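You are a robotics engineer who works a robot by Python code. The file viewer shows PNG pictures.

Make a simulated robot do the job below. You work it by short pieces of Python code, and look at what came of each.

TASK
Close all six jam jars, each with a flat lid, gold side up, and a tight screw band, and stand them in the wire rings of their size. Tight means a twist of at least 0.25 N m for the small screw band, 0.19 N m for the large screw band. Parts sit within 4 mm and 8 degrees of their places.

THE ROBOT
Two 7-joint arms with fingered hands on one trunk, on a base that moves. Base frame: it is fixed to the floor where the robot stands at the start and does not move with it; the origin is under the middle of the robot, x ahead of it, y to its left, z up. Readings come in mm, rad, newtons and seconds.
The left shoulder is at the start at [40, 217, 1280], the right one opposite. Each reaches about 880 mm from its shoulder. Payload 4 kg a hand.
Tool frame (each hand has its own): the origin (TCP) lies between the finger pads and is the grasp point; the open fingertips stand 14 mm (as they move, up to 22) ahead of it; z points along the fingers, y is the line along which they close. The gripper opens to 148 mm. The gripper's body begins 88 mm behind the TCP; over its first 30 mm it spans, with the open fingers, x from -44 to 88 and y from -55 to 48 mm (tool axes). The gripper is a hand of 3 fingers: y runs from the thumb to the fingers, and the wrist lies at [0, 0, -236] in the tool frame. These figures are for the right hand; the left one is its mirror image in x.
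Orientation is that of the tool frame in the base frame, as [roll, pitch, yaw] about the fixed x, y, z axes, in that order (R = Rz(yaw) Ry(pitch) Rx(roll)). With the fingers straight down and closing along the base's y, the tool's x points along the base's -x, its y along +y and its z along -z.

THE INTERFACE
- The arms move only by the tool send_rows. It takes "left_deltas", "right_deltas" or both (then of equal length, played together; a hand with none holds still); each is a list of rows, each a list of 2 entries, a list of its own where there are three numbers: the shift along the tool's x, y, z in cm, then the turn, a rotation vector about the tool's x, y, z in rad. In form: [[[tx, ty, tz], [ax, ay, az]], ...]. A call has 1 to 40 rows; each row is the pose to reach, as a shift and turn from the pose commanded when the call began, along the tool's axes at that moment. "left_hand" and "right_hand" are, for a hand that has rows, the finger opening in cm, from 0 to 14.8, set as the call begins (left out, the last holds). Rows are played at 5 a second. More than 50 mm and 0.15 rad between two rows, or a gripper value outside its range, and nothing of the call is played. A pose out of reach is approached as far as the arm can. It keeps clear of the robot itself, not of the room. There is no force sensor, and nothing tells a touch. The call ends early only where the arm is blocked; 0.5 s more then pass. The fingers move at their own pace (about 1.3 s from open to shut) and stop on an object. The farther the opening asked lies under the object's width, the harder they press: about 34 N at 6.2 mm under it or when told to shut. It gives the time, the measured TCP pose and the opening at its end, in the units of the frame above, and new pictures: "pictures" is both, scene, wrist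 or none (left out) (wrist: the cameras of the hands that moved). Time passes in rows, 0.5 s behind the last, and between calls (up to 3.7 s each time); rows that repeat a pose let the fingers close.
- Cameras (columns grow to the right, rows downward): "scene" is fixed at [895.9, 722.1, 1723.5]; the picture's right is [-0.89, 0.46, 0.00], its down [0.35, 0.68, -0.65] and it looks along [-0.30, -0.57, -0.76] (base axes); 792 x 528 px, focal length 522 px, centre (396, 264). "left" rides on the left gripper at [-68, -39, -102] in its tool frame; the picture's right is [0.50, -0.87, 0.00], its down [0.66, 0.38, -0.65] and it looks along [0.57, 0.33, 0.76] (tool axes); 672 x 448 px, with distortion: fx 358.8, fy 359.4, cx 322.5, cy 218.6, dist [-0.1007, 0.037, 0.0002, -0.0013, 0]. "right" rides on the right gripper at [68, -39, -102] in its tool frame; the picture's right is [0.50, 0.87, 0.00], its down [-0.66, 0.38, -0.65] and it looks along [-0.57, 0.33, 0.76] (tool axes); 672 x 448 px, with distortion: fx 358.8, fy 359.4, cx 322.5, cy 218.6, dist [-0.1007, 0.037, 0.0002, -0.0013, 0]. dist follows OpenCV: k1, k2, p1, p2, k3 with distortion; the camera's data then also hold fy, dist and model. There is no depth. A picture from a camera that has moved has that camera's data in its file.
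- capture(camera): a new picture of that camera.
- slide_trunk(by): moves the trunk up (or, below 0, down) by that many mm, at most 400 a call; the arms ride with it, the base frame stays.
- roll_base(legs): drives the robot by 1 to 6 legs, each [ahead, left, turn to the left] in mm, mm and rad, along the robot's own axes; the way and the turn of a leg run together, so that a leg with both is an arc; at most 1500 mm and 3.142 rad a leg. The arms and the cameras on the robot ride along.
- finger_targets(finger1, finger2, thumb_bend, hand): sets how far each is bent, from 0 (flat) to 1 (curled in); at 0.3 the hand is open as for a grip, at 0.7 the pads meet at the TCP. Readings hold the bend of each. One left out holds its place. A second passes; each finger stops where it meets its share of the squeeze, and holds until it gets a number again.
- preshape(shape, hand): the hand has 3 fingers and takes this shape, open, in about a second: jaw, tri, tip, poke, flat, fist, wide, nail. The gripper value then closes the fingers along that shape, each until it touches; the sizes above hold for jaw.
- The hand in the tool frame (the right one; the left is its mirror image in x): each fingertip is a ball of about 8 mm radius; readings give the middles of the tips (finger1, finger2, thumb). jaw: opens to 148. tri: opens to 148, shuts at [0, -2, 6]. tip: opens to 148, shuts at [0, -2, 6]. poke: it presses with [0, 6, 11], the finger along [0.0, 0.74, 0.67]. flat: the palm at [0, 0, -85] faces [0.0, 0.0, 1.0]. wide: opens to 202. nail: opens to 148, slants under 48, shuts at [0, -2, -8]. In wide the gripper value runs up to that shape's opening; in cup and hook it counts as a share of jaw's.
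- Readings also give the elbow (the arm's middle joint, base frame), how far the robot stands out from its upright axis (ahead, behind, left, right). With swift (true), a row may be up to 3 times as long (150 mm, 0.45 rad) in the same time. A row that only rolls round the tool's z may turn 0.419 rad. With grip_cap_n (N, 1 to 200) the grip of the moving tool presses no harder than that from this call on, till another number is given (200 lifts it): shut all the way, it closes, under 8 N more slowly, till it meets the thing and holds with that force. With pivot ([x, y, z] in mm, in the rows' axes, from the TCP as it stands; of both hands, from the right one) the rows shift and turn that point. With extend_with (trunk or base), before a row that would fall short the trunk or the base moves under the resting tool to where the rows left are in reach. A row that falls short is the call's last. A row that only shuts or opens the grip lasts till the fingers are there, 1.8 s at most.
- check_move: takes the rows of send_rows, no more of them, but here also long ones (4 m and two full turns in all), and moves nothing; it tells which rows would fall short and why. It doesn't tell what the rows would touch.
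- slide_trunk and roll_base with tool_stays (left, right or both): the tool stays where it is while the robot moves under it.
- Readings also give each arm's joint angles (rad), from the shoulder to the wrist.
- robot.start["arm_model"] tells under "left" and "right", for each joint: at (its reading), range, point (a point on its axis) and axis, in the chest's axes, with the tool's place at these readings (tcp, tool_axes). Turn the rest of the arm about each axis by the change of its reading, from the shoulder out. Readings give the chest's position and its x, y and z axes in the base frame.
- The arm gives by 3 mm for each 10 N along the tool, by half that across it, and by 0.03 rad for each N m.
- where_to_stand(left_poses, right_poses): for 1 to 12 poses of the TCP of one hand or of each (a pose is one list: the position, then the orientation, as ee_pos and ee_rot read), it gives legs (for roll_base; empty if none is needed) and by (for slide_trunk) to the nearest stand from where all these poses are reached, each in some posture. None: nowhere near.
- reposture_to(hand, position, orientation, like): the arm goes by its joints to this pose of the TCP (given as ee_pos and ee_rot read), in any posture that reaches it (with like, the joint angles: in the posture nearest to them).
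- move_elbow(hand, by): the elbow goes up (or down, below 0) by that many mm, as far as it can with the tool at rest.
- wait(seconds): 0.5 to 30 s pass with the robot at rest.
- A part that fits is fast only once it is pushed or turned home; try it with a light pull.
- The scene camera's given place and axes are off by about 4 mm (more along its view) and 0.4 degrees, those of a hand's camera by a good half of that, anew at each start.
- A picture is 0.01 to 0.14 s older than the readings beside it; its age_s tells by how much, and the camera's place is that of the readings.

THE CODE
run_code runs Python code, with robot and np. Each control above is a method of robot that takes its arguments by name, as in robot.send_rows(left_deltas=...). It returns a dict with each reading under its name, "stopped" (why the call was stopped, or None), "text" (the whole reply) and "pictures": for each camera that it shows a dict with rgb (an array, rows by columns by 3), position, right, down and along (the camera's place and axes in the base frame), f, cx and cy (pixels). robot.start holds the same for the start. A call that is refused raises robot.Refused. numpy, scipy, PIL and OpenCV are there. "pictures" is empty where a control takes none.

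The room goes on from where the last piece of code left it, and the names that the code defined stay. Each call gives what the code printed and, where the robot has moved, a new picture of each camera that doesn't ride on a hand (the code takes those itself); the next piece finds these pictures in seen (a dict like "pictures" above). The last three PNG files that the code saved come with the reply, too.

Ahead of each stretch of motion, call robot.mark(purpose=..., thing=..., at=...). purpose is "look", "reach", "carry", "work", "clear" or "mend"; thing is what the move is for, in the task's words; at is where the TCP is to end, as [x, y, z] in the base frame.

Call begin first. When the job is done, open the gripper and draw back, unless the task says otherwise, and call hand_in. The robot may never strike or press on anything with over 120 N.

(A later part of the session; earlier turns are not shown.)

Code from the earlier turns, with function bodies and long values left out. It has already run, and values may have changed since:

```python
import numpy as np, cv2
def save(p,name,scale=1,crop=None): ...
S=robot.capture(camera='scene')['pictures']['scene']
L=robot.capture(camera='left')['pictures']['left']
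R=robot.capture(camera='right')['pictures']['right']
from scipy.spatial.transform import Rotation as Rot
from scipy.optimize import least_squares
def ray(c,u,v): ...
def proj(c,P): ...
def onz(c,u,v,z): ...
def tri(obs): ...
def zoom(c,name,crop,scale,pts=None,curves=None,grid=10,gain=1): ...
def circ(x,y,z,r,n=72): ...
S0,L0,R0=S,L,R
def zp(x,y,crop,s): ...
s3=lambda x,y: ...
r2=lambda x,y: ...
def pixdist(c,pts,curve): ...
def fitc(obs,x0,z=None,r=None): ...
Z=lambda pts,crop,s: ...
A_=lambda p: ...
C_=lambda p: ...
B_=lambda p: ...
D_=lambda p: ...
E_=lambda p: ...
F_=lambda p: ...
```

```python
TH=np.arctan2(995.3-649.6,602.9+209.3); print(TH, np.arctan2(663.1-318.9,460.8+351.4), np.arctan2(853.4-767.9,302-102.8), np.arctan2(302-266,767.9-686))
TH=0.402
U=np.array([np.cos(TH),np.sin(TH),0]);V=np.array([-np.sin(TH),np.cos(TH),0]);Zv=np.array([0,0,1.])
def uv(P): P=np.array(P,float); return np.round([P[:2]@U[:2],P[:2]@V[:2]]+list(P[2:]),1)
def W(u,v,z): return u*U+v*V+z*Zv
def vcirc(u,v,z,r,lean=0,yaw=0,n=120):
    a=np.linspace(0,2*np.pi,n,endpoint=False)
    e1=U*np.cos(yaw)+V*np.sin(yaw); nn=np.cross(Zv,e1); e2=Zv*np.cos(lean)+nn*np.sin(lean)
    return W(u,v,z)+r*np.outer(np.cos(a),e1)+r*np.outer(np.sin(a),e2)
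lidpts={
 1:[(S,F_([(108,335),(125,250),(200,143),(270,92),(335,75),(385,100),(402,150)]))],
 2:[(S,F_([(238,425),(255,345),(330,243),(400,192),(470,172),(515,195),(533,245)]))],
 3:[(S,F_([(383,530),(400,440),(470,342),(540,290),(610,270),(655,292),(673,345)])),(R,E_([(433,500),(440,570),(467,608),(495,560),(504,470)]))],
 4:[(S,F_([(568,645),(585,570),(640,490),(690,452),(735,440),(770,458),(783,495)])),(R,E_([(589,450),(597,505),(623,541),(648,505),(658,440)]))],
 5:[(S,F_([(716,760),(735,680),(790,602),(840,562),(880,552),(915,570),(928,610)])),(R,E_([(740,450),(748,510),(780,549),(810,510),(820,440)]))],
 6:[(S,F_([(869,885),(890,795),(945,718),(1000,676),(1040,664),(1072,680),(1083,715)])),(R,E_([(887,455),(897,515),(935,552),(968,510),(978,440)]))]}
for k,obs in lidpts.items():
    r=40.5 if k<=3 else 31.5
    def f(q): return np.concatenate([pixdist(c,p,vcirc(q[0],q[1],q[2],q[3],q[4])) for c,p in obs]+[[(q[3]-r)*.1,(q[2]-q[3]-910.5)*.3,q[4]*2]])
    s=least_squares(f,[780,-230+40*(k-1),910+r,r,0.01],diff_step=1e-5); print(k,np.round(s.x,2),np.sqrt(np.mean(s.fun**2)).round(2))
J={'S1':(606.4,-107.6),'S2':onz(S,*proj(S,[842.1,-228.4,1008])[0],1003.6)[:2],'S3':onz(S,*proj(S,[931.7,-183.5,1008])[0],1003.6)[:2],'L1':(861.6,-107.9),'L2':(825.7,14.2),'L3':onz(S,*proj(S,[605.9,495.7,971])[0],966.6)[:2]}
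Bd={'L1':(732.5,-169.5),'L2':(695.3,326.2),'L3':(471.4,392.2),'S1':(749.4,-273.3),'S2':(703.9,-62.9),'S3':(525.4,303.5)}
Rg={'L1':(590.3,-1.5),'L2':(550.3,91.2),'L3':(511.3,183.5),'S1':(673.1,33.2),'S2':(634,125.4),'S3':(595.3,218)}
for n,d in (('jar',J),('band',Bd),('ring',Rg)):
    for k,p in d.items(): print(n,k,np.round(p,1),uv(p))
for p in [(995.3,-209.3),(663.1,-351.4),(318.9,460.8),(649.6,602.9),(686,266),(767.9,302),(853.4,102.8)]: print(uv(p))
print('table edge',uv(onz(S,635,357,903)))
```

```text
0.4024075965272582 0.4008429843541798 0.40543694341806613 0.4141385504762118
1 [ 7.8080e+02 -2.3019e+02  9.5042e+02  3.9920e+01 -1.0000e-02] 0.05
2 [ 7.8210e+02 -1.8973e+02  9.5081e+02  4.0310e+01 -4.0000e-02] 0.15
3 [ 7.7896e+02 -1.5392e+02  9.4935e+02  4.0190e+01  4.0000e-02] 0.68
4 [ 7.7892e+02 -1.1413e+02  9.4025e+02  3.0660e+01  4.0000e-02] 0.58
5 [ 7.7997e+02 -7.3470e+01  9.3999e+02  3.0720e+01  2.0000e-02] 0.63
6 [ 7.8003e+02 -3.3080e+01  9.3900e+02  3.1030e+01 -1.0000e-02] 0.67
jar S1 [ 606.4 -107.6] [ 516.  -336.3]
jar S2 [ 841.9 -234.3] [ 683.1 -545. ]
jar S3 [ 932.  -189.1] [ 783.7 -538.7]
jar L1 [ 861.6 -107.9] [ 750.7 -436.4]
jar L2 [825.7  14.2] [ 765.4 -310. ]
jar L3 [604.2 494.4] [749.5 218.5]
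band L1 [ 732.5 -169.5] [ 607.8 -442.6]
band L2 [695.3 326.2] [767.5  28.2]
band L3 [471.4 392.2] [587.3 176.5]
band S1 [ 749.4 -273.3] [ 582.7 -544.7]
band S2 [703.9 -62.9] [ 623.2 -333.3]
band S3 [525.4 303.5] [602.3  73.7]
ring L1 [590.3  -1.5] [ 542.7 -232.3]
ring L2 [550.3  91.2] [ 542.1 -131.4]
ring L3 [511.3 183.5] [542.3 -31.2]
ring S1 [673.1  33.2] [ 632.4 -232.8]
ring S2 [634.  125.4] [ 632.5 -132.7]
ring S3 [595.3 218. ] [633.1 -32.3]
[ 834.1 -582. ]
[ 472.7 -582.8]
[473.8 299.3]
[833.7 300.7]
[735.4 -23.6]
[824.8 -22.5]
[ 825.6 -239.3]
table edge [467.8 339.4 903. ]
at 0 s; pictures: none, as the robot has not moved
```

```python
for z in (50,150,250,300):
    print(z,[ (np.round(onz(L,*r2(*p),z)[:2]),np.round(np.linalg.norm(onz(L,*r2(*p),z)[:2]))) for p in [(745,0),(722,100),(740,190),(790,255),(850,277)]])
# shelves under the table
for p,q in [((600,370),(1000,415))]:
    for z in (903,880,860): print(z,uv(onz(R,*r2(*p),z)),uv(onz(R,*r2(*q),z)))
print([uv(onz(R,*r2(*p),z)) for p,z in [((600,55),0),((600,55),100),((600,85),200),((600,185),600),((185,290),0),((185,290),500)]])
AM=robot.start['arm_model']
def fk(h,q,allp=False):
    m=AM[h];Rm=np.eye(3);t=np.zeros(3);pts=[];axs=[]
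    for i in range(7):
        a=np.array(m['axis'][i]);a=a/np.linalg.norm(a);p=np.array(m['point'][i])
        pts.append(Rm@p+t);axs.append(Rm@a)
        Ri=Rot.from_rotvec(a*(q[i]-m['at'][i])).as_matrix()
        t=Rm@(p-Ri@p)+t;Rm=Rm@Ri
    P=Rm@np.array(m['tcp'])+t;T=Rm@np.array(m['tool_axes']).T
    return (P,T,np.array(pts),np.array(axs)) if allp else (P,T)
for h in ('left','right'):
    P,T,pts,axs=fk(h,robot.start[h+'_joint angles'],True)
    Ch=np.array(robot.start['chest axes']).T
    print(Ch@P+robot.start['chest position'],robot.start[h+'_ee_pos'],np.round(Ch@T,3))
    print([round(float(axs[i]@axs[i+1]),3) for i in range(6)])
    P,T,pts,axs=fk(h,np.zeros(7),True);print(np.round(P),np.round(T,2),np.round(pts),np.round(axs,2))
save(S,'a.png',2.5,(400,0,792,360))
```

```text
50 [(array([220., 153.]), np.float64(268.0)), (array([103., 251.]), np.float64(272.0)), (array([-52., 292.]), np.float64(297.0)), (array([-214.,  264.]), np.float64(340.0)), (array([-314.,  179.]), np.float64(362.0))]
150 [(array([239., 157.]), np.float64(286.0)), (array([132., 247.]), np.float64(280.0)), (array([-11., 284.]), np.float64(285.0)), (array([-160.,  258.]), np.float64(304.0)), (array([-252.,  181.]), np.float64(310.0))]
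250 [(array([258., 160.]), np.float64(304.0)), (array([160., 242.]), np.float64(290.0)), (array([ 30., 276.]), np.float64(278.0)), (array([-106.,  253.]), np.float64(274.0)), (array([-190.,  182.]), np.float64(263.0))]
300 [(array([268., 161.]), np.float64(313.0)), (array([174., 240.]), np.float64(296.0)), (array([ 50., 272.]), np.float64(277.0)), (array([-79., 250.]), np.float64(262.0)), (array([-159.,  182.]), np.float64(242.0))]
903 [ 452.2 -261.5  903. ] [455.5  -7.9 903. ]
880 [ 468.5 -261.3  880. ] [472.1   9.2 880. ]
860 [ 482.7 -261.1  860. ] [486.5  24.  860. ]
[array([ 477.7, -303.5,    0. ]), array([ 456. , -300.4,  100. ]), array([ 473. , -294.1,  200. ]), array([ 459.4, -275.6,  600. ]), array([  991.7, -1101.3,     0. ]), array([ 677.3, -766.1,  500. ])]
[ 384.32025043  232.65406525 1196.3592017 ] [388.8, 231.6, 1194.1] [[-1.    -0.002  0.003]
 [-0.002  1.     0.   ]
 [-0.003  0.    -1.   ]]
[0.0, 0.0, 0.0, 0.0, 0.5, 0.5]
[  38.  216. -878.] [[ 0.  1.  0.]
 [ 1. -0.  0.]
 [ 0.  0. -1.]] [[  35.  146.    1.]
 [  35.  216.    1.]
 [  35.  216. -109.]
 [  66.  216. -364.]
 [  37.  216. -453.]
 [  37.  216. -642.]
 [  37.  216. -697.]] [[ 0.   -1.   -0.  ]
 [ 1.   -0.    0.  ]
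 [-0.   -0.    1.  ]
 [-0.   -1.   -0.  ]
 [-0.   -0.    1.  ]
 [-0.   -0.87  0.5 ]
 [-0.   -0.    1.  ]]
[ 357.76463203 -123.87620757 1148.16221448] [362.1, -123.9, 1145.5] [[-1.     0.003  0.001]
 [ 0.003  1.     0.001]
 [-0.001  0.001 -1.   ]]
[-0.0, 0.0, -0.0, 0.0, 0.5, 0.5]
[  38. -217. -878.] [[-0.  1.  0.]
 [ 1. -0.  0.]
 [ 0.  0. -1.]] [[  35. -147.    1.]
 [  35. -217.    1.]
 [  35. -217. -109.]
 [  66. -217. -364.]
 [  36. -217. -453.]
 [  37. -217. -642.]
 [  37. -217. -697.]] [[ 0.   -1.   -0.  ]
 [-1.    0.   -0.  ]
 [ 0.    0.   -1.  ]
 [ 0.   -1.   -0.  ]
 [ 0.    0.   -1.  ]
 [ 0.   -0.87 -0.5 ]
 [ 0.    0.   -1.  ]]
at 0 s; pictures: a.png
```

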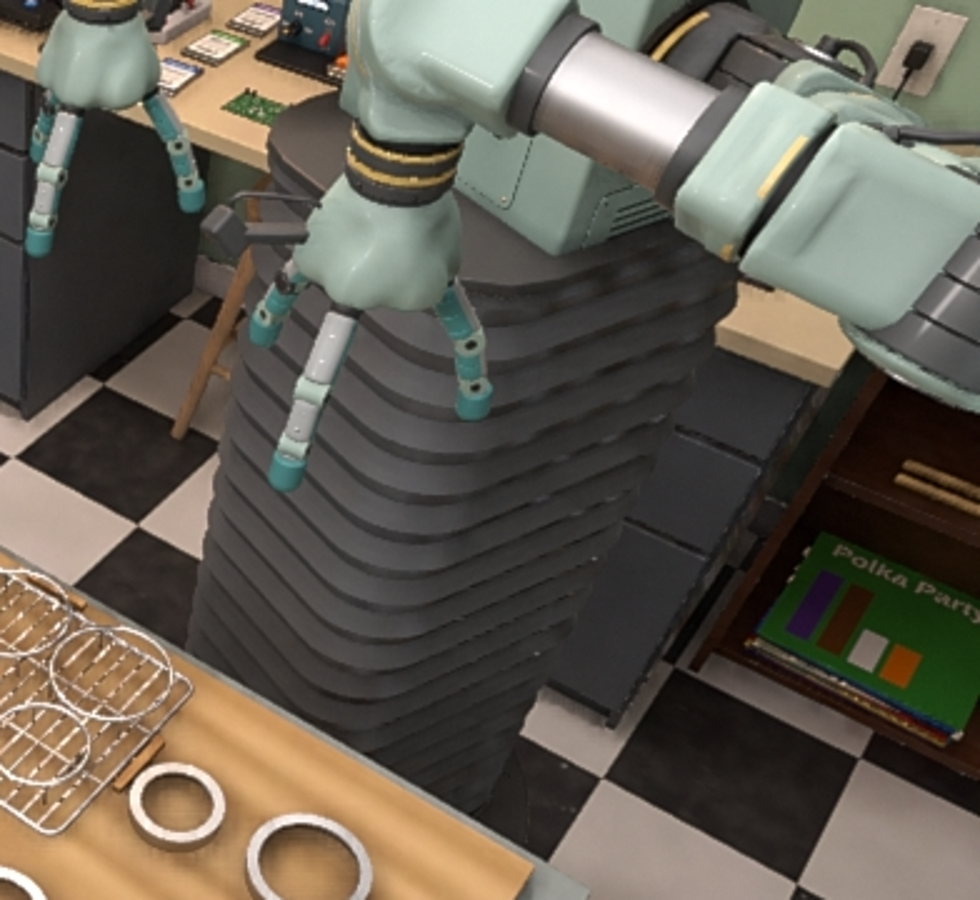

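```python
ST={'r':robot.start}; CMD={}
def pose(h,r=None):
    r=r or ST['r']; return np.array(r[h+'_ee_pos'],float),Rot.from_euler('xyz',r[h+'_ee_rot']).as_matrix()
def sync(*hs):
    for h in hs or ('left','right'): CMD[h]=pose(h)
def Rd(psi): return Rot.from_rotvec([0,0,TH+psi]).as_matrix()@np.diag([-1.,1,-1])
def rv(v): return Rot.from_rotvec(v).as_matrix()
def rep(r=None,hs=('left','right')):
    r=r or ST['r']
    print('t',r['time'],'stopped',r['stopped'],'chest z',r['chest position'][2])
    for h in hs:
        P,Rm=pose(h,r); e=''
        if h in CMD:
            e=' err(uvz) %s rot(tool) %s'%(uv(P-CMD[h][0]),np.round(Rot.from_matrix(CMD[h][1].T@Rm).as_rotvec(),4))
        print(' ',h,'uvz',uv(P),'z-axis',np.round([Rm[:,2]@U,Rm[:,2]@V,Rm[2,2]],3),'psi %.3f'%np.arctan2(-Rm[:,1]@U,Rm[:,1]@V),'open',r[h+'_opening'],e)
        print('     q',r[h+'_joint angles'],'elbow',uv(r[h+'_elbow']),'tips',r[h+'_fingertips'])
def do(r):
    ST['r']=r; return r
def base_leg(u,v):
    x,y,hd=ST['r']['robot x, y, heading']; d=W(u,v,0)[:2]-[x,y]; th=TH-hd
    a=hd+th/2; k=1 if abs(th)<1e-4 else (th/2)/np.sin(th/2)
    return [float(k*(d[0]*np.cos(a)+d[1]*np.sin(a))),float(k*(-d[0]*np.sin(a)+d[1]*np.cos(a))),float(th)]
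leg=base_leg(140,-150);print(leg)
robot.mark(purpose='reach',thing='large flat lid in the rack',at=list(W(502,-274,1145)))
r=do(robot.roll_base(legs=[leg])); sync(); rep(); print(r['robot x, y, heading'],uv(r['robot x, y, heading'][:2]),r['stands out'])
L1=robot.capture(camera='left')['pictures']['left']; R1=robot.capture(camera='right')['pictures']['right']
save(L1,'l.png',2);save(R1,'r.png',2)
```

```text
[169.14551888708604, -120.52873647167699, 0.402]
t 2.5 stopped None chest z 1280.2
  left uvz [ 525.9   82.6 1194. ] z-axis [ 0.001 -0.002 -1.   ] psi 0.004 open 147.8  err(uvz) [0. 0. 0.] rot(tool) [0. 0. 0.]
     q [2.019, 0.895, -1.613, 2.119, -1.876, 2.077, -1.033] elbow [ 405.9  333.8 1388.4] tips [[-71.4, 40.7, 6.6], [71.1, 40.9, 5.5], [-0.7, -82.1, 6.5]]
  right uvz [ 502.7 -274.8 1145.1] z-axis [-0.002  0.002 -1.   ] psi 0.002 open 147.9  err(uvz) [0. 0. 0.] rot(tool) [0. 0. 0.]
     q [1.665, 0.592, -1.293, 2.232, -2.094, 2.224, 2.461] elbow [ 497.2 -544.2 1319.3] tips [[70.5, 41.3, 5.8], [-71.6, 41.6, 6.2], [0.8, -81.8, 6.7]]
[186.3, -86.6, 0.405] [ 137.6 -152.6] [482.0, 276.0, 548.0, 465.0]
at 2 s; pictures: scene, l.png, r.png
```

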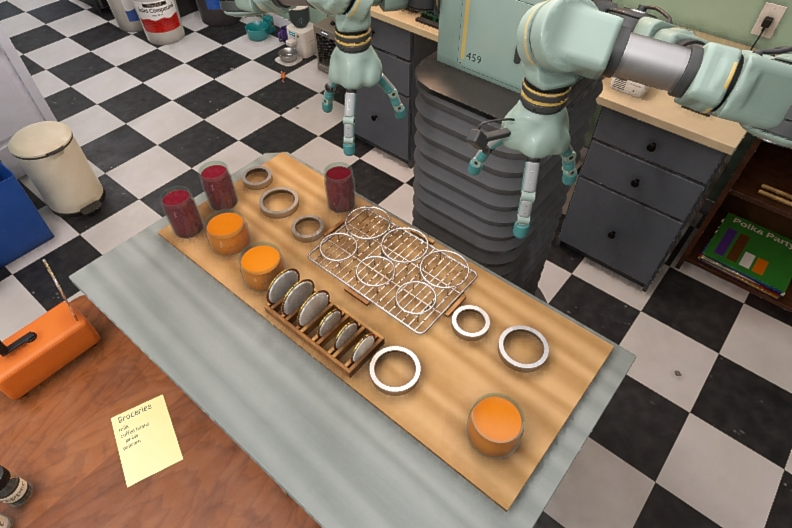

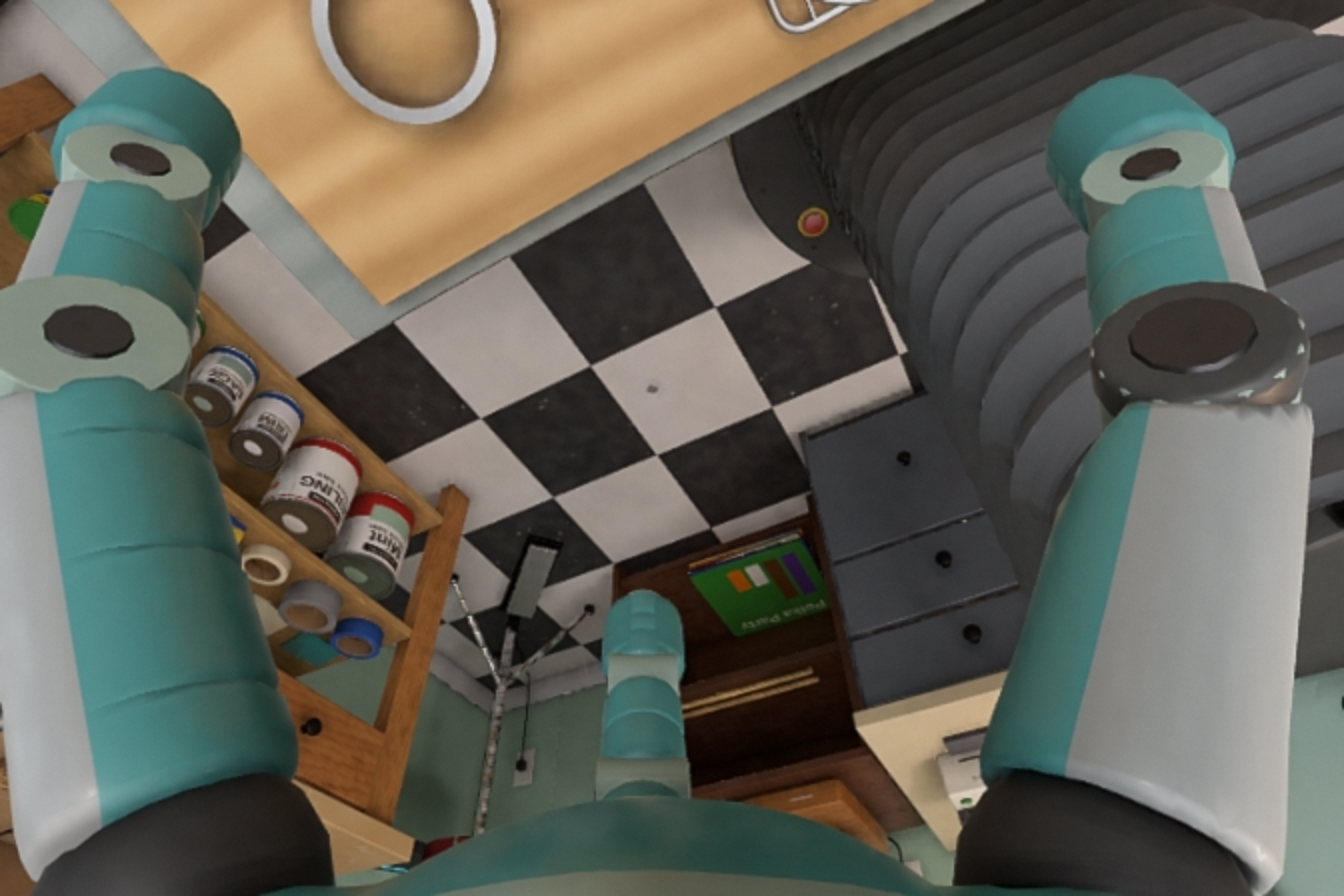

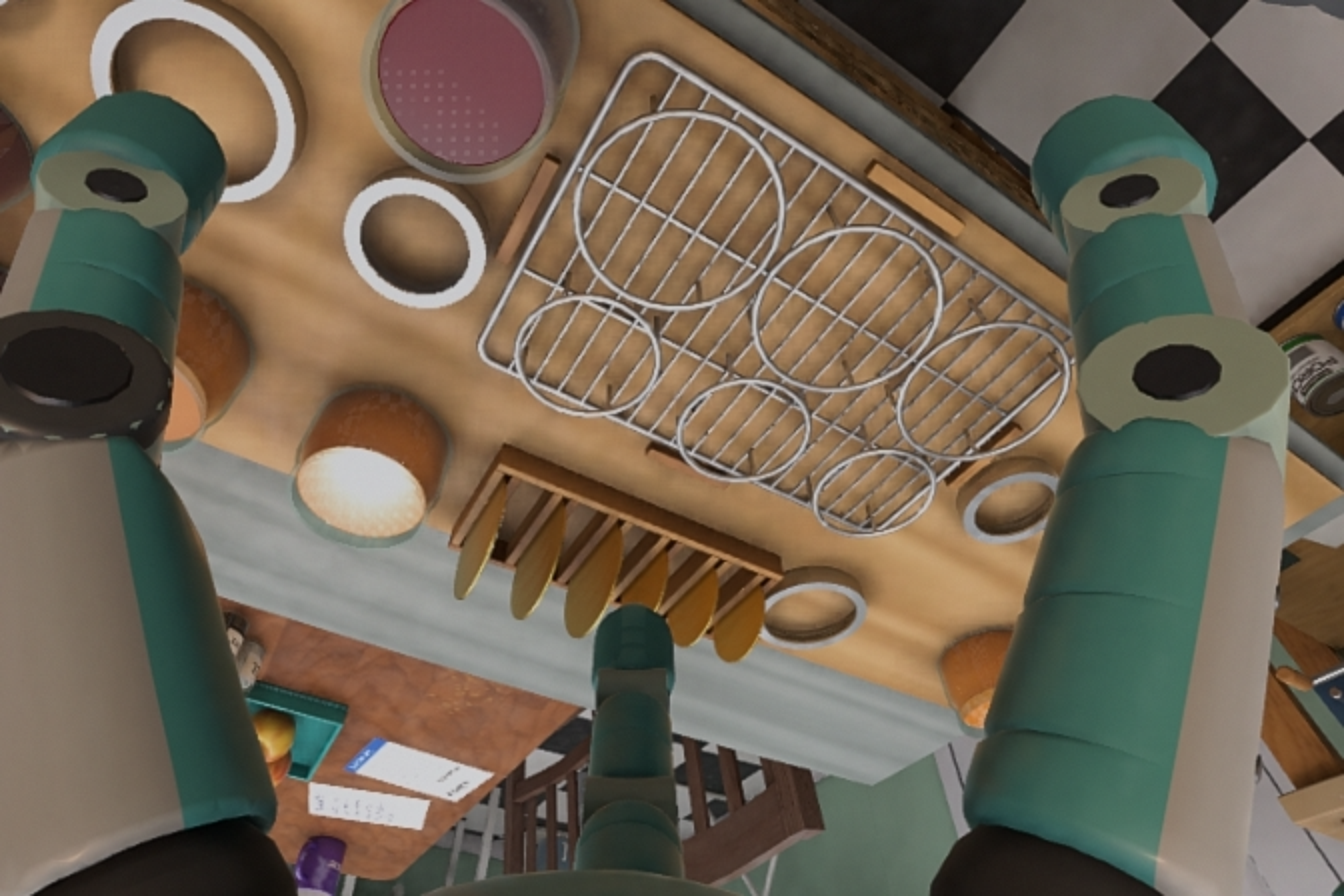

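```python
def seg_path(P0,R0,wps,smooth=2.0,sub=20):
    """wps: (P,R,v mm/row,w rad/row) or ('hold',rows). returns poses, one per row"""
    Ps=[np.array(P0,float)];Qs=[Rot.from_matrix(R0)]
    for wp in wps:
        if isinstance(wp[0],str):
            for i in range(int(round(wp[1]*sub))): Ps.append(Ps[-1]);Qs.append(Qs[-1])
            continue
        P,Rm,v,w=wp[:4]; Pa,Qa=Ps[-1],Qs[-1]
        P=Pa if P is None else np.array(P,float)
        if Rm is None: d=np.zeros(3)
        elif np.ndim(Rm)==0: d=np.array([0,0,float(Rm)])      # roll about the tool's z
        else: d=(Qa.inv()*Rot.from_matrix(Rm)).as_rotvec()
        n=max(1,int(np.ceil(sub*max(np.linalg.norm(P-Pa)/v,np.linalg.norm(d)/w))))
        for i in range(1,n+1): Ps.append(Pa+(P-Pa)*i/n);Qs.append(Qa*Rot.from_rotvec(d*i/n))
    q=np.array([x.as_quat() for x in Qs])
    for i in range(1,len(q)):
        if q[i]@q[i-1]<0:q[i]*=-1
    X=np.c_[np.array(Ps),q]; k=max(1,int(smooth*sub))
    X=np.r_[np.repeat(X[:1],k-1,0),X,np.repeat(X[-1:],k-1,0)]
    X=np.array([np.convolve(X[:,j],np.ones(k)/k,'valid') for j in range(7)]).T
    N=max(1,int(np.ceil((len(X)-1)/sub))); idx=np.linspace(0,len(X)-1,N+1)[1:]
    Y=np.array([np.interp(idx,np.arange(len(X)),X[:,j]) for j in range(7)]).T
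    return [(y[:3],Rot.from_quat(y[3:]).as_matrix()) for y in Y]
def to_rows(h,poses):
    P0,R0=CMD[h]; rows=[]
    for P,Rm in poses:
        rows.append([[float(x) for x in R0.T@(P-P0)/10],[float(x) for x in Rot.from_matrix(R0.T@Rm).as_rotvec()]])
    return rows
def plan(left=None,right=None,smooth=2.0):
    ps={}
    for h,w in (('left',left),('right',right)):
        if w is not None: ps[h]=seg_path(*CMD[h],w,smooth)
    n=max(len(p) for p in ps.values())
    for h in ps: ps[h]=ps[h]+[ps[h][-1]]*(n-len(ps[h]))
    return ps
def check(ps):
    n=len(next(iter(ps.values()))); st=1 if n<=40 else 2
    r=robot.check_move(**{h+'_deltas':to_rows(h,p[::-1][::st][::-1]) for h,p in ps.items()}); print(n,'rows;',r['text'])
LOG=[]
def play(ps,lo=None,ro=None,pics=None,quiet=False,**kw):
    n=len(next(iter(ps.values())))
    for a in range(0,n,40):
        args={h+'_deltas':to_rows(h,p[a:a+40]) for h,p in ps.items()}
        if lo is not None: args['left_hand']=lo/10
        if ro is not None: args['right_hand']=ro/10
        if pics and a+40>=n: args['pictures']=pics
        r=do(robot.send_rows(**args,**kw)); LOG.append(r)
        for h,p in ps.items(): CMD[h]=p[a:a+40][-1]
        if r['stopped']:
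            print('STOPPED',r['text']); rep(r,list(ps)); sync(*ps); raise RuntimeError('stopped')
    if not quiet: rep(r,list(ps))
    return r
def go(left=None,right=None,smooth=2.0,**kw): return play(plan(left,right,smooth),**kw)
def cam(h): return robot.capture(camera=h)['pictures'][h]
def sim(h,poses,q=None,show=3):
    r=ST['r']; q=np.array(q if q is not None else r[h+'_joint angles'],float); Ch=np.array(r['chest axes']).T; c0=np.array(r['chest position'])
    out=[]
    for P,Rm in poses:
        Pt=Ch.T@(P-c0);Rt=Ch.T@Rm
        for it in range(30):
            p,T,pts,axs=fk(h,q,True)
            e=np.r_[(Pt-p)/300,Rot.from_matrix(Rt@T.T).as_rotvec()]
            if np.linalg.norm(e)<2e-3:break
            Jm=np.r_[np.cross(axs,p-pts).T/300,axs.T]
            q=q+np.clip(Jm.T@np.linalg.solve(Jm@Jm.T+1e-3*np.eye(6),e),-.2,.2)
        out.append((q.copy(),uv(Ch@pts[3]+c0),np.linalg.norm(e)))
    for i in list(range(0,len(out),show))+[len(out)-1]: print(i,np.round(out[i][0],2),out[i][1],round(out[i][2],3))
    return q
hov=W(781,-230+3.3,990.5+45)
ps=plan(right=[(W(770,-230,1075),Rd(0),40,.13),(hov,Rd(0),25,.13)]); check(ps); sim('right',ps['right'])
```

```text
11 rows; every row is in reach
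right fingertips at the last pose, as now bent (base frame): [[725.0, 106.0, 1031.0], [855.0, 161.0, 1031.0], [838.0, 20.0, 1031.0]]
0 [ 1.66  0.59 -1.32  2.18 -2.12  2.21  2.41] [ 497.4 -545.8 1317. ] 0.0
3 [ 1.65  0.5  -1.45  1.8  -2.19  2.11  2.16] [ 513.5 -514.6 1311.3] 0.0
6 [ 1.63  0.3  -1.54  1.24 -2.2   2.    1.85] [ 536.7 -445.3 1303.7] 0.0
9 [ 1.56  0.12 -1.57  0.81 -2.19  1.9   1.65] [ 545.6 -381.2 1278.4] 0.002
10 [ 1.55  0.11 -1.57  0.79 -2.19  1.89  1.64] [ 545.6 -377.6 1274.9] 0.0
at 2 s; pictures: scene
```

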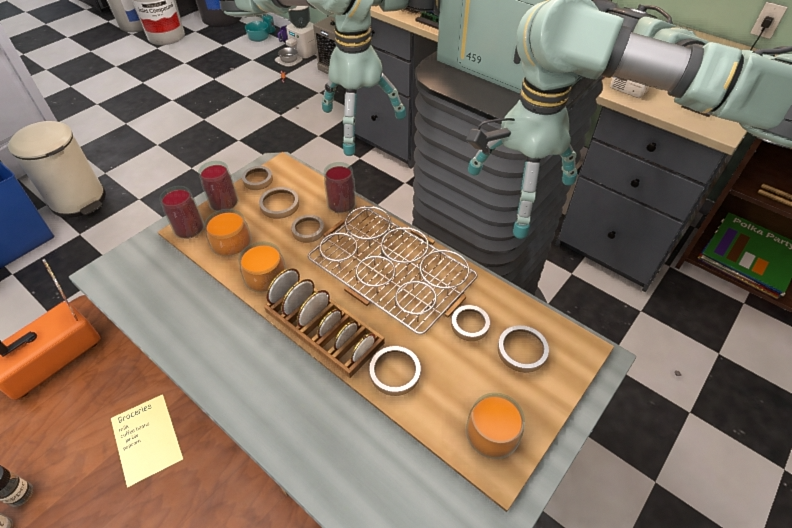

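```python
robot.mark(purpose='reach',thing='large flat lid',at=list(W(781,-226.7,983)))
play(ps,ro=32)
R2=cam('right'); save(R2,'r.png',2)
LID={1:(780.5,-230.2,950.4,40),2:(780.5,-190,950.4,40),3:(780,-152,950.4,40),4:(780,-113,940.5,30.7),5:(780,-73,940.5,30.7),6:(780,-33,940.5,30.7)}
zoom(R2,'a.png',(150,50,520,330),3.6,curves=[vcirc(*LID[k]) for k in (1,2,3)],grid=20,gain=1.3)
```

```text
t 6.2 stopped None chest z 1279.2
  right uvz [ 778.3 -227.5 1038. ] z-axis [-0.004  0.001 -1.   ] psi 0.002 open 31.4  err(uvz) [-2.7 -0.8  2.5] rot(tool) [-0.0006  0.004  -0.0016]
     q [1.567, 0.15, -1.576, 0.876, -2.18, 1.897, 1.689] elbow [ 548.5 -393.5 1281.2] tips [[19.3, 12.4, 6.2], [-21.0, 11.2, 6.0], [0.2, -24.1, 6.2]]
at 6 s; pictures: scene, r.png, a.png
```

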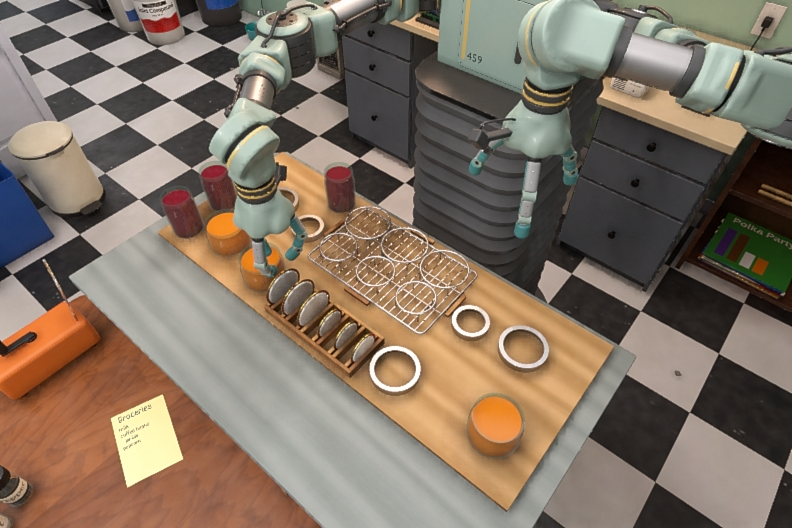

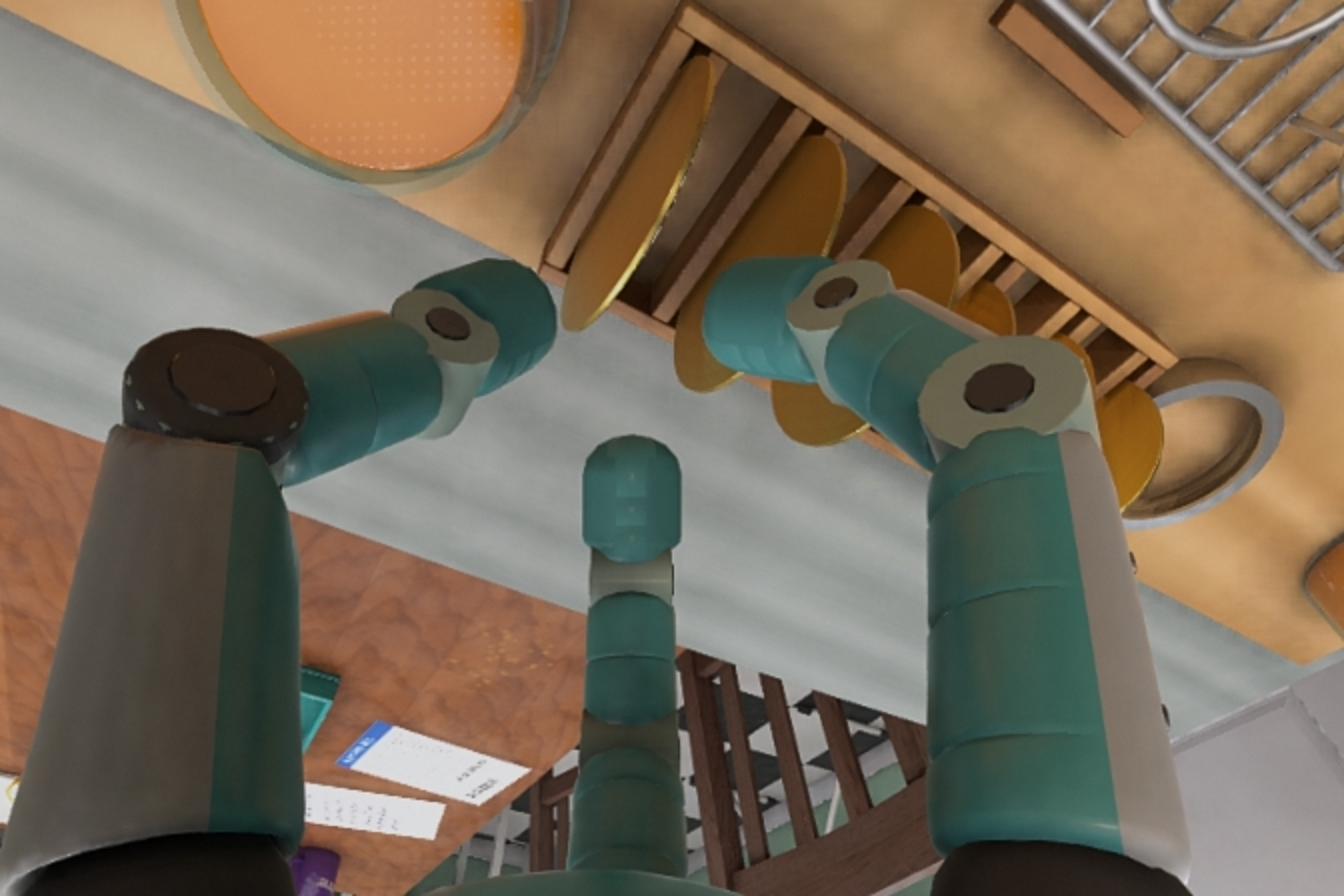

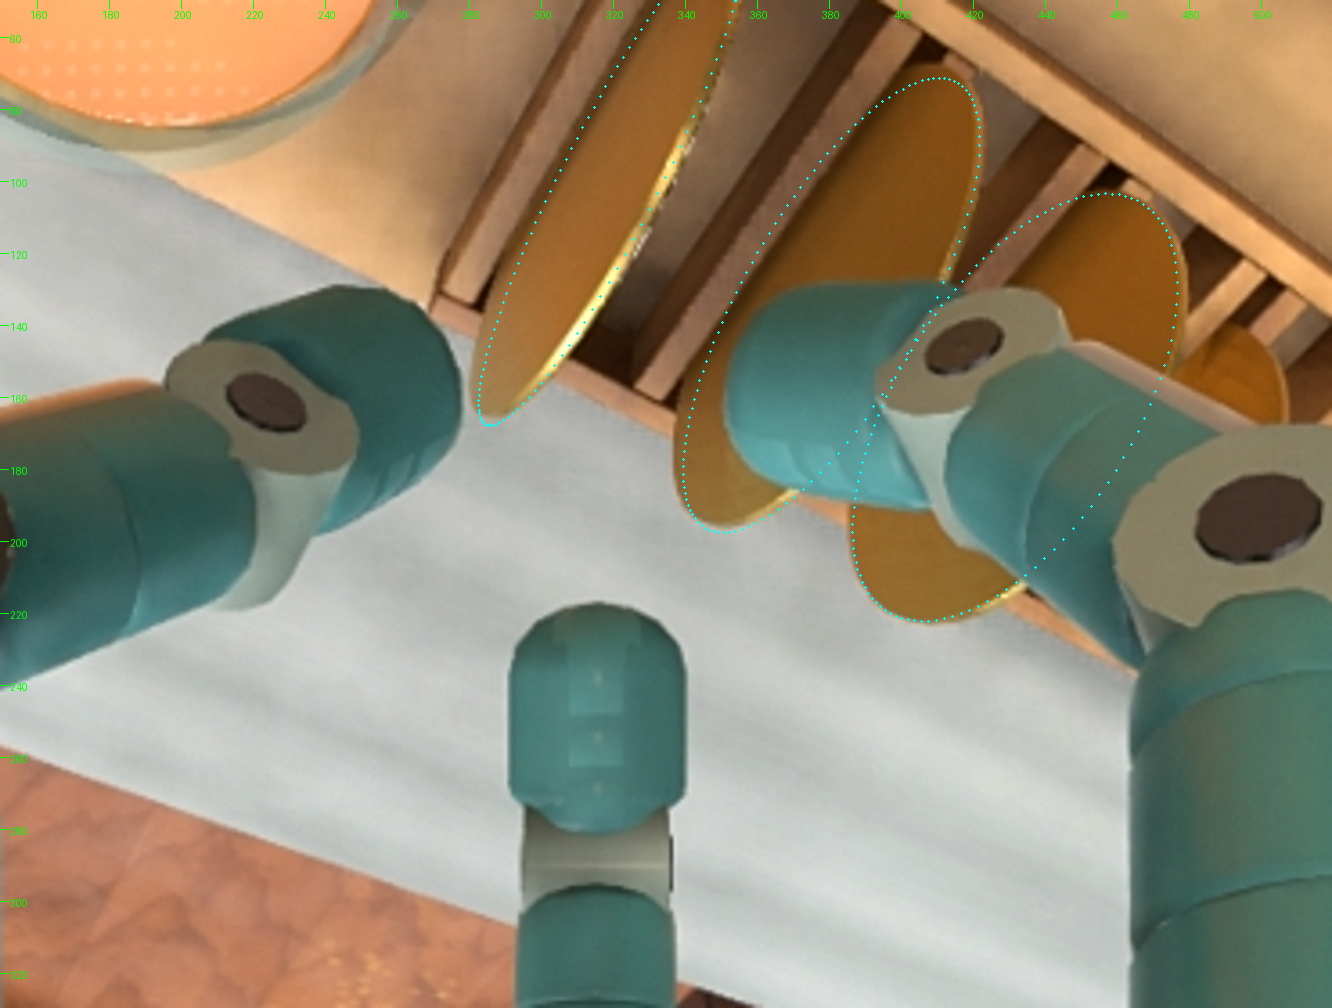

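```python
def toolray(h,c,u,v,r=None):
    P,Rm=pose(h,r);o,d=ray(c,u,v);return Rm.T@(o-P),Rm.T@d
for nm,c,rr,pp in (('r=24',R2,ST['r'],[(447,323),(222,377)]),('r=82',R0,robot.start,[(116,185),(66,368)])):
    for p in pp:
        o,d=toolray('right',c,*r2(*p),rr); print(nm,np.round(o+d*(9-o[0])/d[0],1))
P,Rm=pose('right'); print(np.round(Rm.T@(R2['position']-P),1))
tips=[P+Rm@np.array(t) for t in ST['r']['right_fingertips']]
print(proj(R2,tips)*2)
print(robot.capture(camera='right')['right_ee_pos'] if 'right_ee_pos' in robot.capture(camera='right') else robot.capture(camera='right').keys())
```

```text
r=24 [  9.  -36.4 -17.4]
r=24 [  9.  -55.5 -42.9]
r=82 [  9.  -79.6 -19.1]
r=82 [  9.  -67.6 -49.6]
[  67.6  -38.7 -101.5]
[[759.37540632 326.09070283]
 [639.82403628 469.09566413]
 [524.18009795 317.5946374 ]]
dict_keys(['stopped', 'text', 'taken', 'pictures'])
at 6 s; pictures: none, as the robot has not moved
```

```python
sync('right')
go(right=[(W(780.5,-227.3,983.5),Rd(0),20,.1)])
def grip(h,o,cap=None,n=1,quiet=False,pics=None):
    kw={} if cap is None else {'grip_cap_n':cap}
    return play({h:[CMD[h]]*n},lo=o if h=='left' else None,ro=o if h=='right' else None,quiet=quiet,pics=pics,**kw)
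grip('right',0,15)
R3=cam('right'); save(R3,'r.png',2)
```

```text
t 7.5 stopped None chest z 1279.1
  right uvz [ 780.9 -227.7  984. ] z-axis [ 0.009 -0.001 -1.   ] psi -0.000 open 31.4  err(uvz) [ 0.4 -0.4  0.5] rot(tool) [ 0.0006 -0.009   0.0004]
     q [1.475, 0.136, -1.573, 0.843, -2.201, 1.798, 1.721] elbow [ 543.8 -386.9 1242.9] tips [[21.4, 11.9, 5.8], [-21.0, 11.2, 6.0], [0.2, -24.1, 6.2]]
t 9.2 stopped None chest z 1279.1
  right uvz [ 781.  -227.8  984.1] z-axis [ 0.007 -0.002 -1.   ] psi -0.001 open 4.3  err(uvz) [ 0.5 -0.5  0.6] rot(tool) [ 0.0016 -0.007   0.0014]
     q [1.475, 0.136, -1.573, 0.841, -2.201, 1.798, 1.721] elbow [ 543.8 -386.9 1242.9] tips [[5.7, 4.1, 5.4], [-4.9, 4.1, 5.0], [-1.1, -10.4, 5.8]]
at 9 s; pictures: scene, r.png
```

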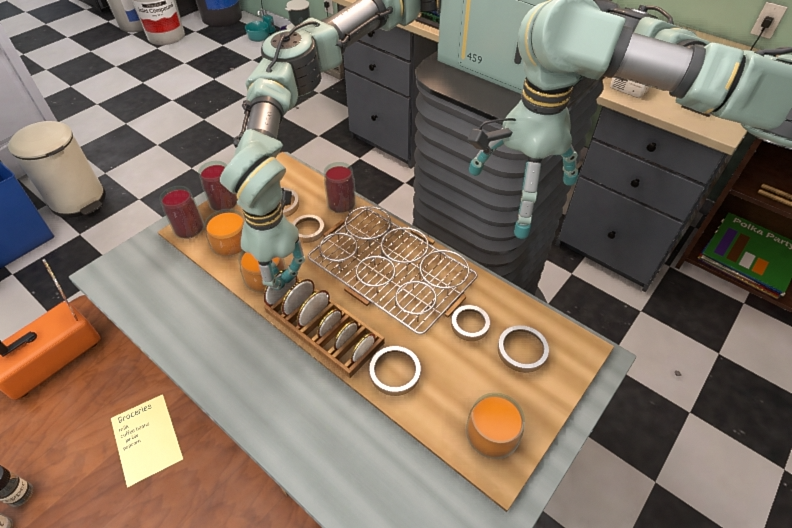

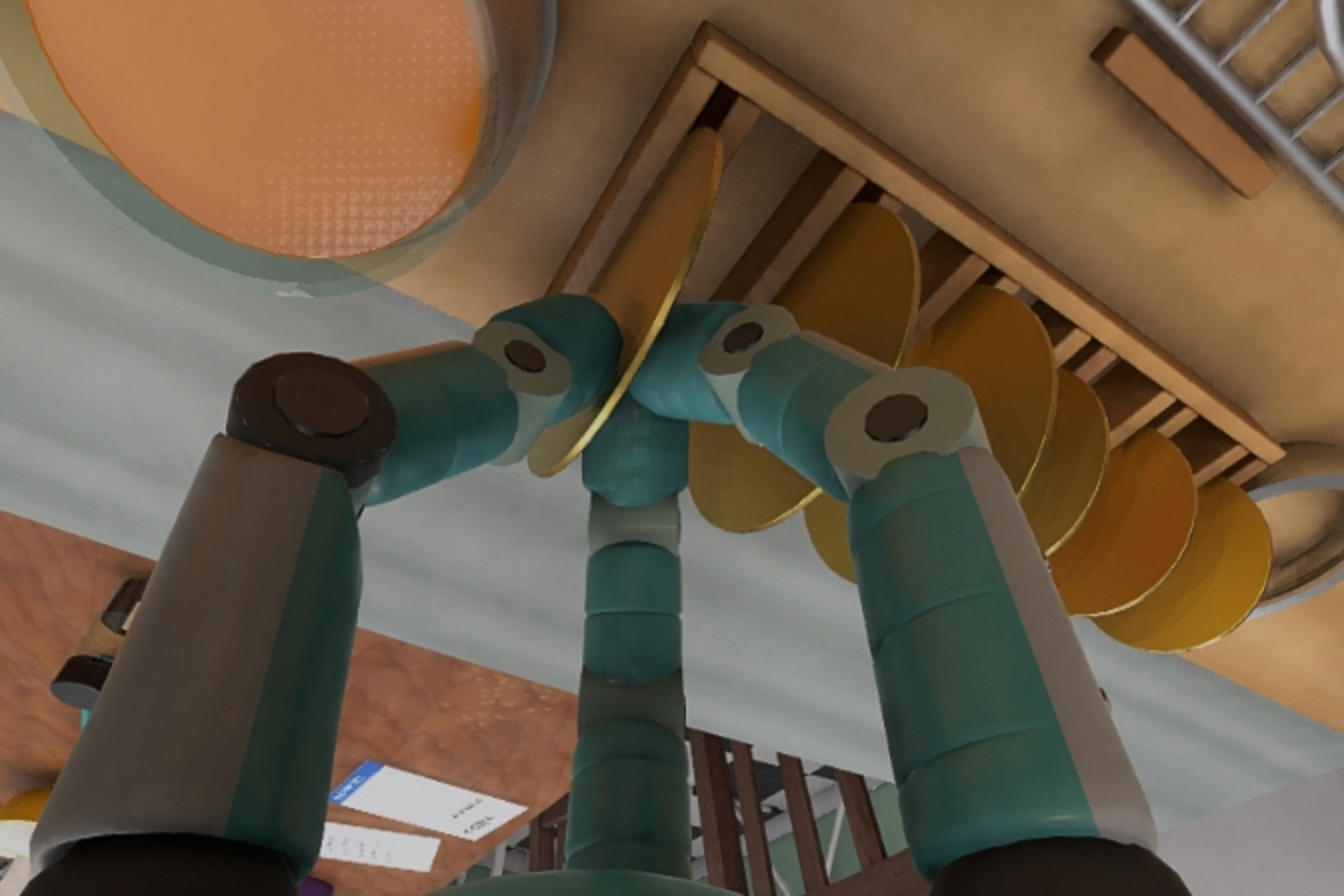

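```python
def tiltU(a): return rv(U*a)
# mirrored hand-over: A=right, B=left
RA=tiltU(np.pi/4)@Rd(np.pi); RB=tiltU(-np.pi/4)@Rd(np.pi/3)
print('A z',uv(RA[:,2]*100),'gold',uv(-RA[:,1]*100),'B z',uv(RB[:,2]*100))
Ch_=W(630,-50,1090); lidA=np.array([0,-3,33.6])
PA=Ch_-RA@lidA; PB=Ch_-RB@np.array([0,0,5.])
sync('left')
ps=plan(right=[(CMD['right'][0]+[0,0,35],None,15,.1),(W(750,-200,1080),Rd(0.5),35,.14),((W(750,-200,1080)+PA)/2+[0,0,10],tiltU(np.pi/8)@Rd((0.5+np.pi)/2),35,.14),(PA,RA,35,.14)],
        left=[('hold',10),(PB-RB[:,2]*65,RB,30,.10)])
check(ps); sim('right',ps['right']); sim('left',ps['left'],show=5)
```

```text
A z [ -0.   70.7 -70.7] gold [ 0.  70.7 70.7] B z [  0.  -70.7 -70.7]
28 rows; right hand would fall short: row 28 (row 28: joint 5, 7 at its end (1 is at the shoulder); short by 2.0 mm and 1.571 rad; another posture of the arm reaches the last pose; with extend_with the robot looks for a place from which the rows are in reach)
left fingertips at the last pose, as now bent (base frame): [[557.0, 294.0, 1078.0], [526.0, 186.0, 1165.0], [657.0, 241.0, 1165.0]]
right fingertips at the last pose, as now bent (base frame): [[615.0, 181.0, 1104.0], [605.0, 177.0, 1104.0], [606.0, 188.0, 1114.0]]
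0 [ 1.48  0.11 -1.57  0.78 -2.19  1.8   1.68] [ 545.6 -377.8 1245.8] 0.001
3 [ 1.55  0.13 -1.59  0.85 -2.17  1.87  1.61] [ 547.  -383.8 1272.4] 0.0
6 [ 1.64  0.15 -1.61  1.01 -2.11  1.92  1.32] [ 545.6 -393.5 1305.5] 0.0
9 [ 1.64  0.23 -1.55  1.22 -2.07  1.81  1.11] [ 542.4 -423.6 1305.4] 0.0
12 [ 1.62  0.3  -1.5   1.36 -2.01  1.71  0.83] [ 538.8 -445.7 1298.2] 0.0
15 [ 1.59  0.33 -1.46  1.41 -1.92  1.63  0.48] [ 536.4 -457.2 1290.1] 0.0
18 [ 1.55  0.37 -1.41  1.54 -1.89  1.52  0.21] [ 532.5 -472.1 1277.3] 0.0
21 [ 1.5   0.41 -1.38  1.66 -1.89  1.37 -0.05] [ 527.1 -487.2 1259.4] 0.0
24 [ 1.44  0.43 -1.34  1.73 -1.84  1.25 -0.4 ] [ 522.8 -494.9 1240.7] 0.0
27 [ 1.4   0.43 -1.33  1.73 -1.78  1.19 -0.67] [ 521.1 -495.1 1228.9] 0.0
27 [ 1.4   0.43 -1.33  1.73 -1.78  1.19 -0.67] [ 521.1 -495.1 1228.9] 0.0
0 [ 2.02  0.9  -1.62  2.1  -1.88  2.07 -1.06] [ 406.6  331.3 1386.4] 0.001
5 [ 2.02  0.9  -1.62  2.1  -1.88  2.07 -1.06] [ 406.6  331.3 1386.4] 0.001
10 [ 2.01  0.9  -1.62  2.09 -1.88  2.07 -1.04] [ 407.6  331.3 1384.4] 0.0
15 [ 1.8   0.9  -1.5   1.89 -1.73  1.9  -0.77] [ 421.1  333.6 1337.6] 0.0
20 [ 1.57  0.92 -1.35  1.77 -1.56  1.63 -0.42] [ 422.7  338.3 1285.4] 0.0
25 [ 1.43  0.93 -1.27  1.75 -1.47  1.42 -0.18] [ 418.4  341.  1253.8] 0.0
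27 [ 1.43  0.93 -1.27  1.75 -1.47  1.42 -0.18] [ 418.4  341.  1253.8] 0.0
at 9 s; pictures: scene
```

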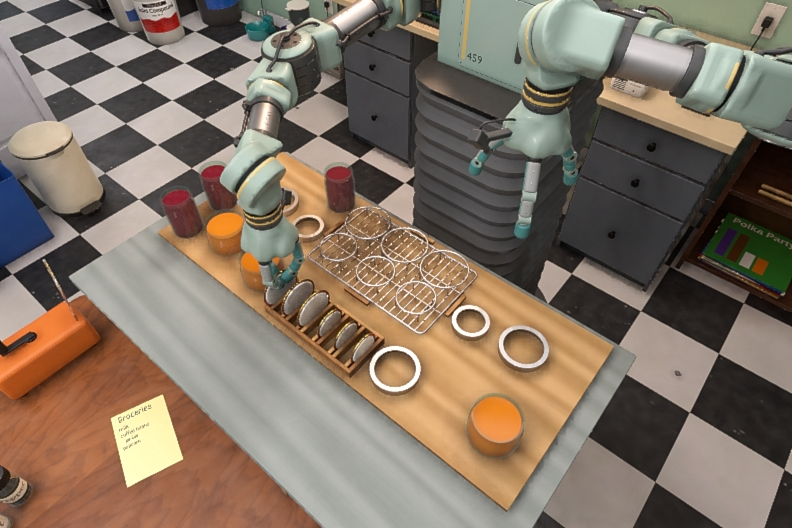

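```python
def to_rows(h,poses):
    P0,R0=CMD[h]; rows=[]; prev=np.zeros(3)
    for P,Rm in poses:
        w=Rot.from_matrix(R0.T@Rm).as_rotvec(); n=np.linalg.norm(w)
        if n>1e-6: w=min([w+k*2*np.pi*w/n for k in (-2,-1,0,1)],key=lambda x:np.linalg.norm(x-prev))
        prev=w
        rows.append([[float(x) for x in R0.T@(P-P0)/10],[float(x) for x in w]])
    return rows
print(np.round(to_rows('right',ps['right'])[-3:],3)); check(ps)
```

```text
[[[ 1.4444e+01  1.4516e+01 -1.2755e+01]
  [-3.9000e-02 -1.1050e+00 -2.8000e+00]]

 [[ 1.4895e+01  1.4981e+01 -1.2799e+01]
  [-1.0000e-02 -1.1770e+00 -2.8760e+00]]

 [[ 1.5050e+01  1.5142e+01 -1.2814e+01]
  [ 0.0000e+00 -1.2020e+00 -2.9020e+00]]]
28 rows; every row is in reach
left fingertips at the last pose, as now bent (base frame): [[557.0, 294.0, 1078.0], [526.0, 186.0, 1165.0], [657.0, 241.0, 1165.0]]
right fingertips at the last pose, as now bent (base frame): [[615.0, 181.0, 1104.0], [605.0, 177.0, 1104.0], [606.0, 188.0, 1114.0]]
at 9 s; pictures: scene
```

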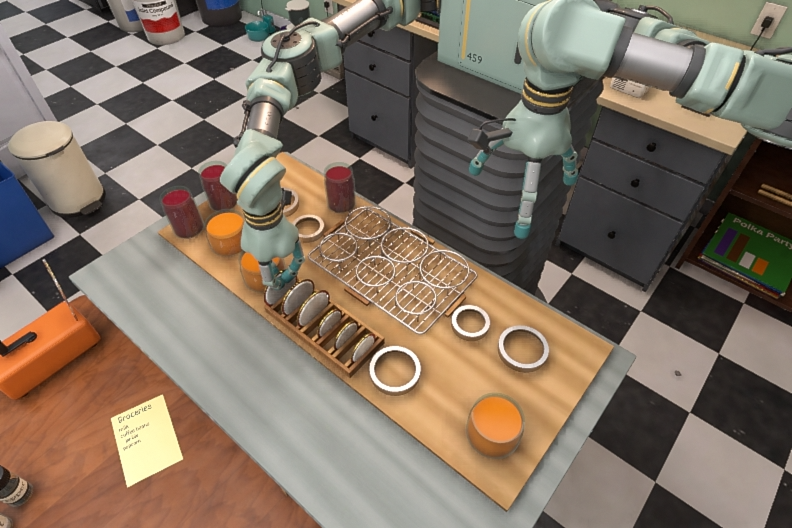

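```python
w1=W(750,-205,1095)
ps=plan(right=[(CMD['right'][0]+[0,0,60],None,20,.1),(w1,Rd(0.5),35,.14),((w1+PA)/2+[0,0,5],tiltU(np.pi/8)@Rd((0.5+np.pi)/2),35,.14),(PA,RA,35,.14)],
        left=[('hold',12),(PB-RB[:,2]*65,RB,30,.10)])
robot.mark(purpose='carry',thing='large flat lid',at=list(PA))
play(ps,lo=106)
R4=cam('right');L4=cam('left');rR4=rL4=ST['r'];save(R4,'r.png',2);save(L4,'l.png',2)
```

```text
t 16.2 stopped None chest z 1282.7
  left uvz [ 627.5   -1.2 1141.1] z-axis [ 0.001 -0.705 -0.709] psi 1.182 open 103.3  err(uvz) [-2.5 -0.7  1.6] rot(tool) [-0.0007 -0.0029  0.001 ]
     q [1.421, 0.937, -1.257, 1.787, -1.489, 1.417, -0.15] elbow [ 417.4  343.5 1253.3] tips [[-52.9, 30.7, 5.4], [53.0, 30.5, 5.9], [0.0, -61.6, 5.2]]
  right uvz [ 631.7  -75.7 1110.3] z-axis [ 0.001  0.708 -0.706] psi 3.138 open 4.4  err(uvz) [ 1.7  0.2 -1.3] rot(tool) [0.0012 0.0014 0.0028]
     q [1.396, 0.445, -1.325, 1.756, -1.787, 1.189, -0.658] elbow [ 517.6 -499.  1228.3] tips [[5.7, 4.1, 5.4], [-4.9, 4.1, 5.0], [-1.1, -10.4, 5.8]]
at 16 s; pictures: scene, r.png, l.png
```

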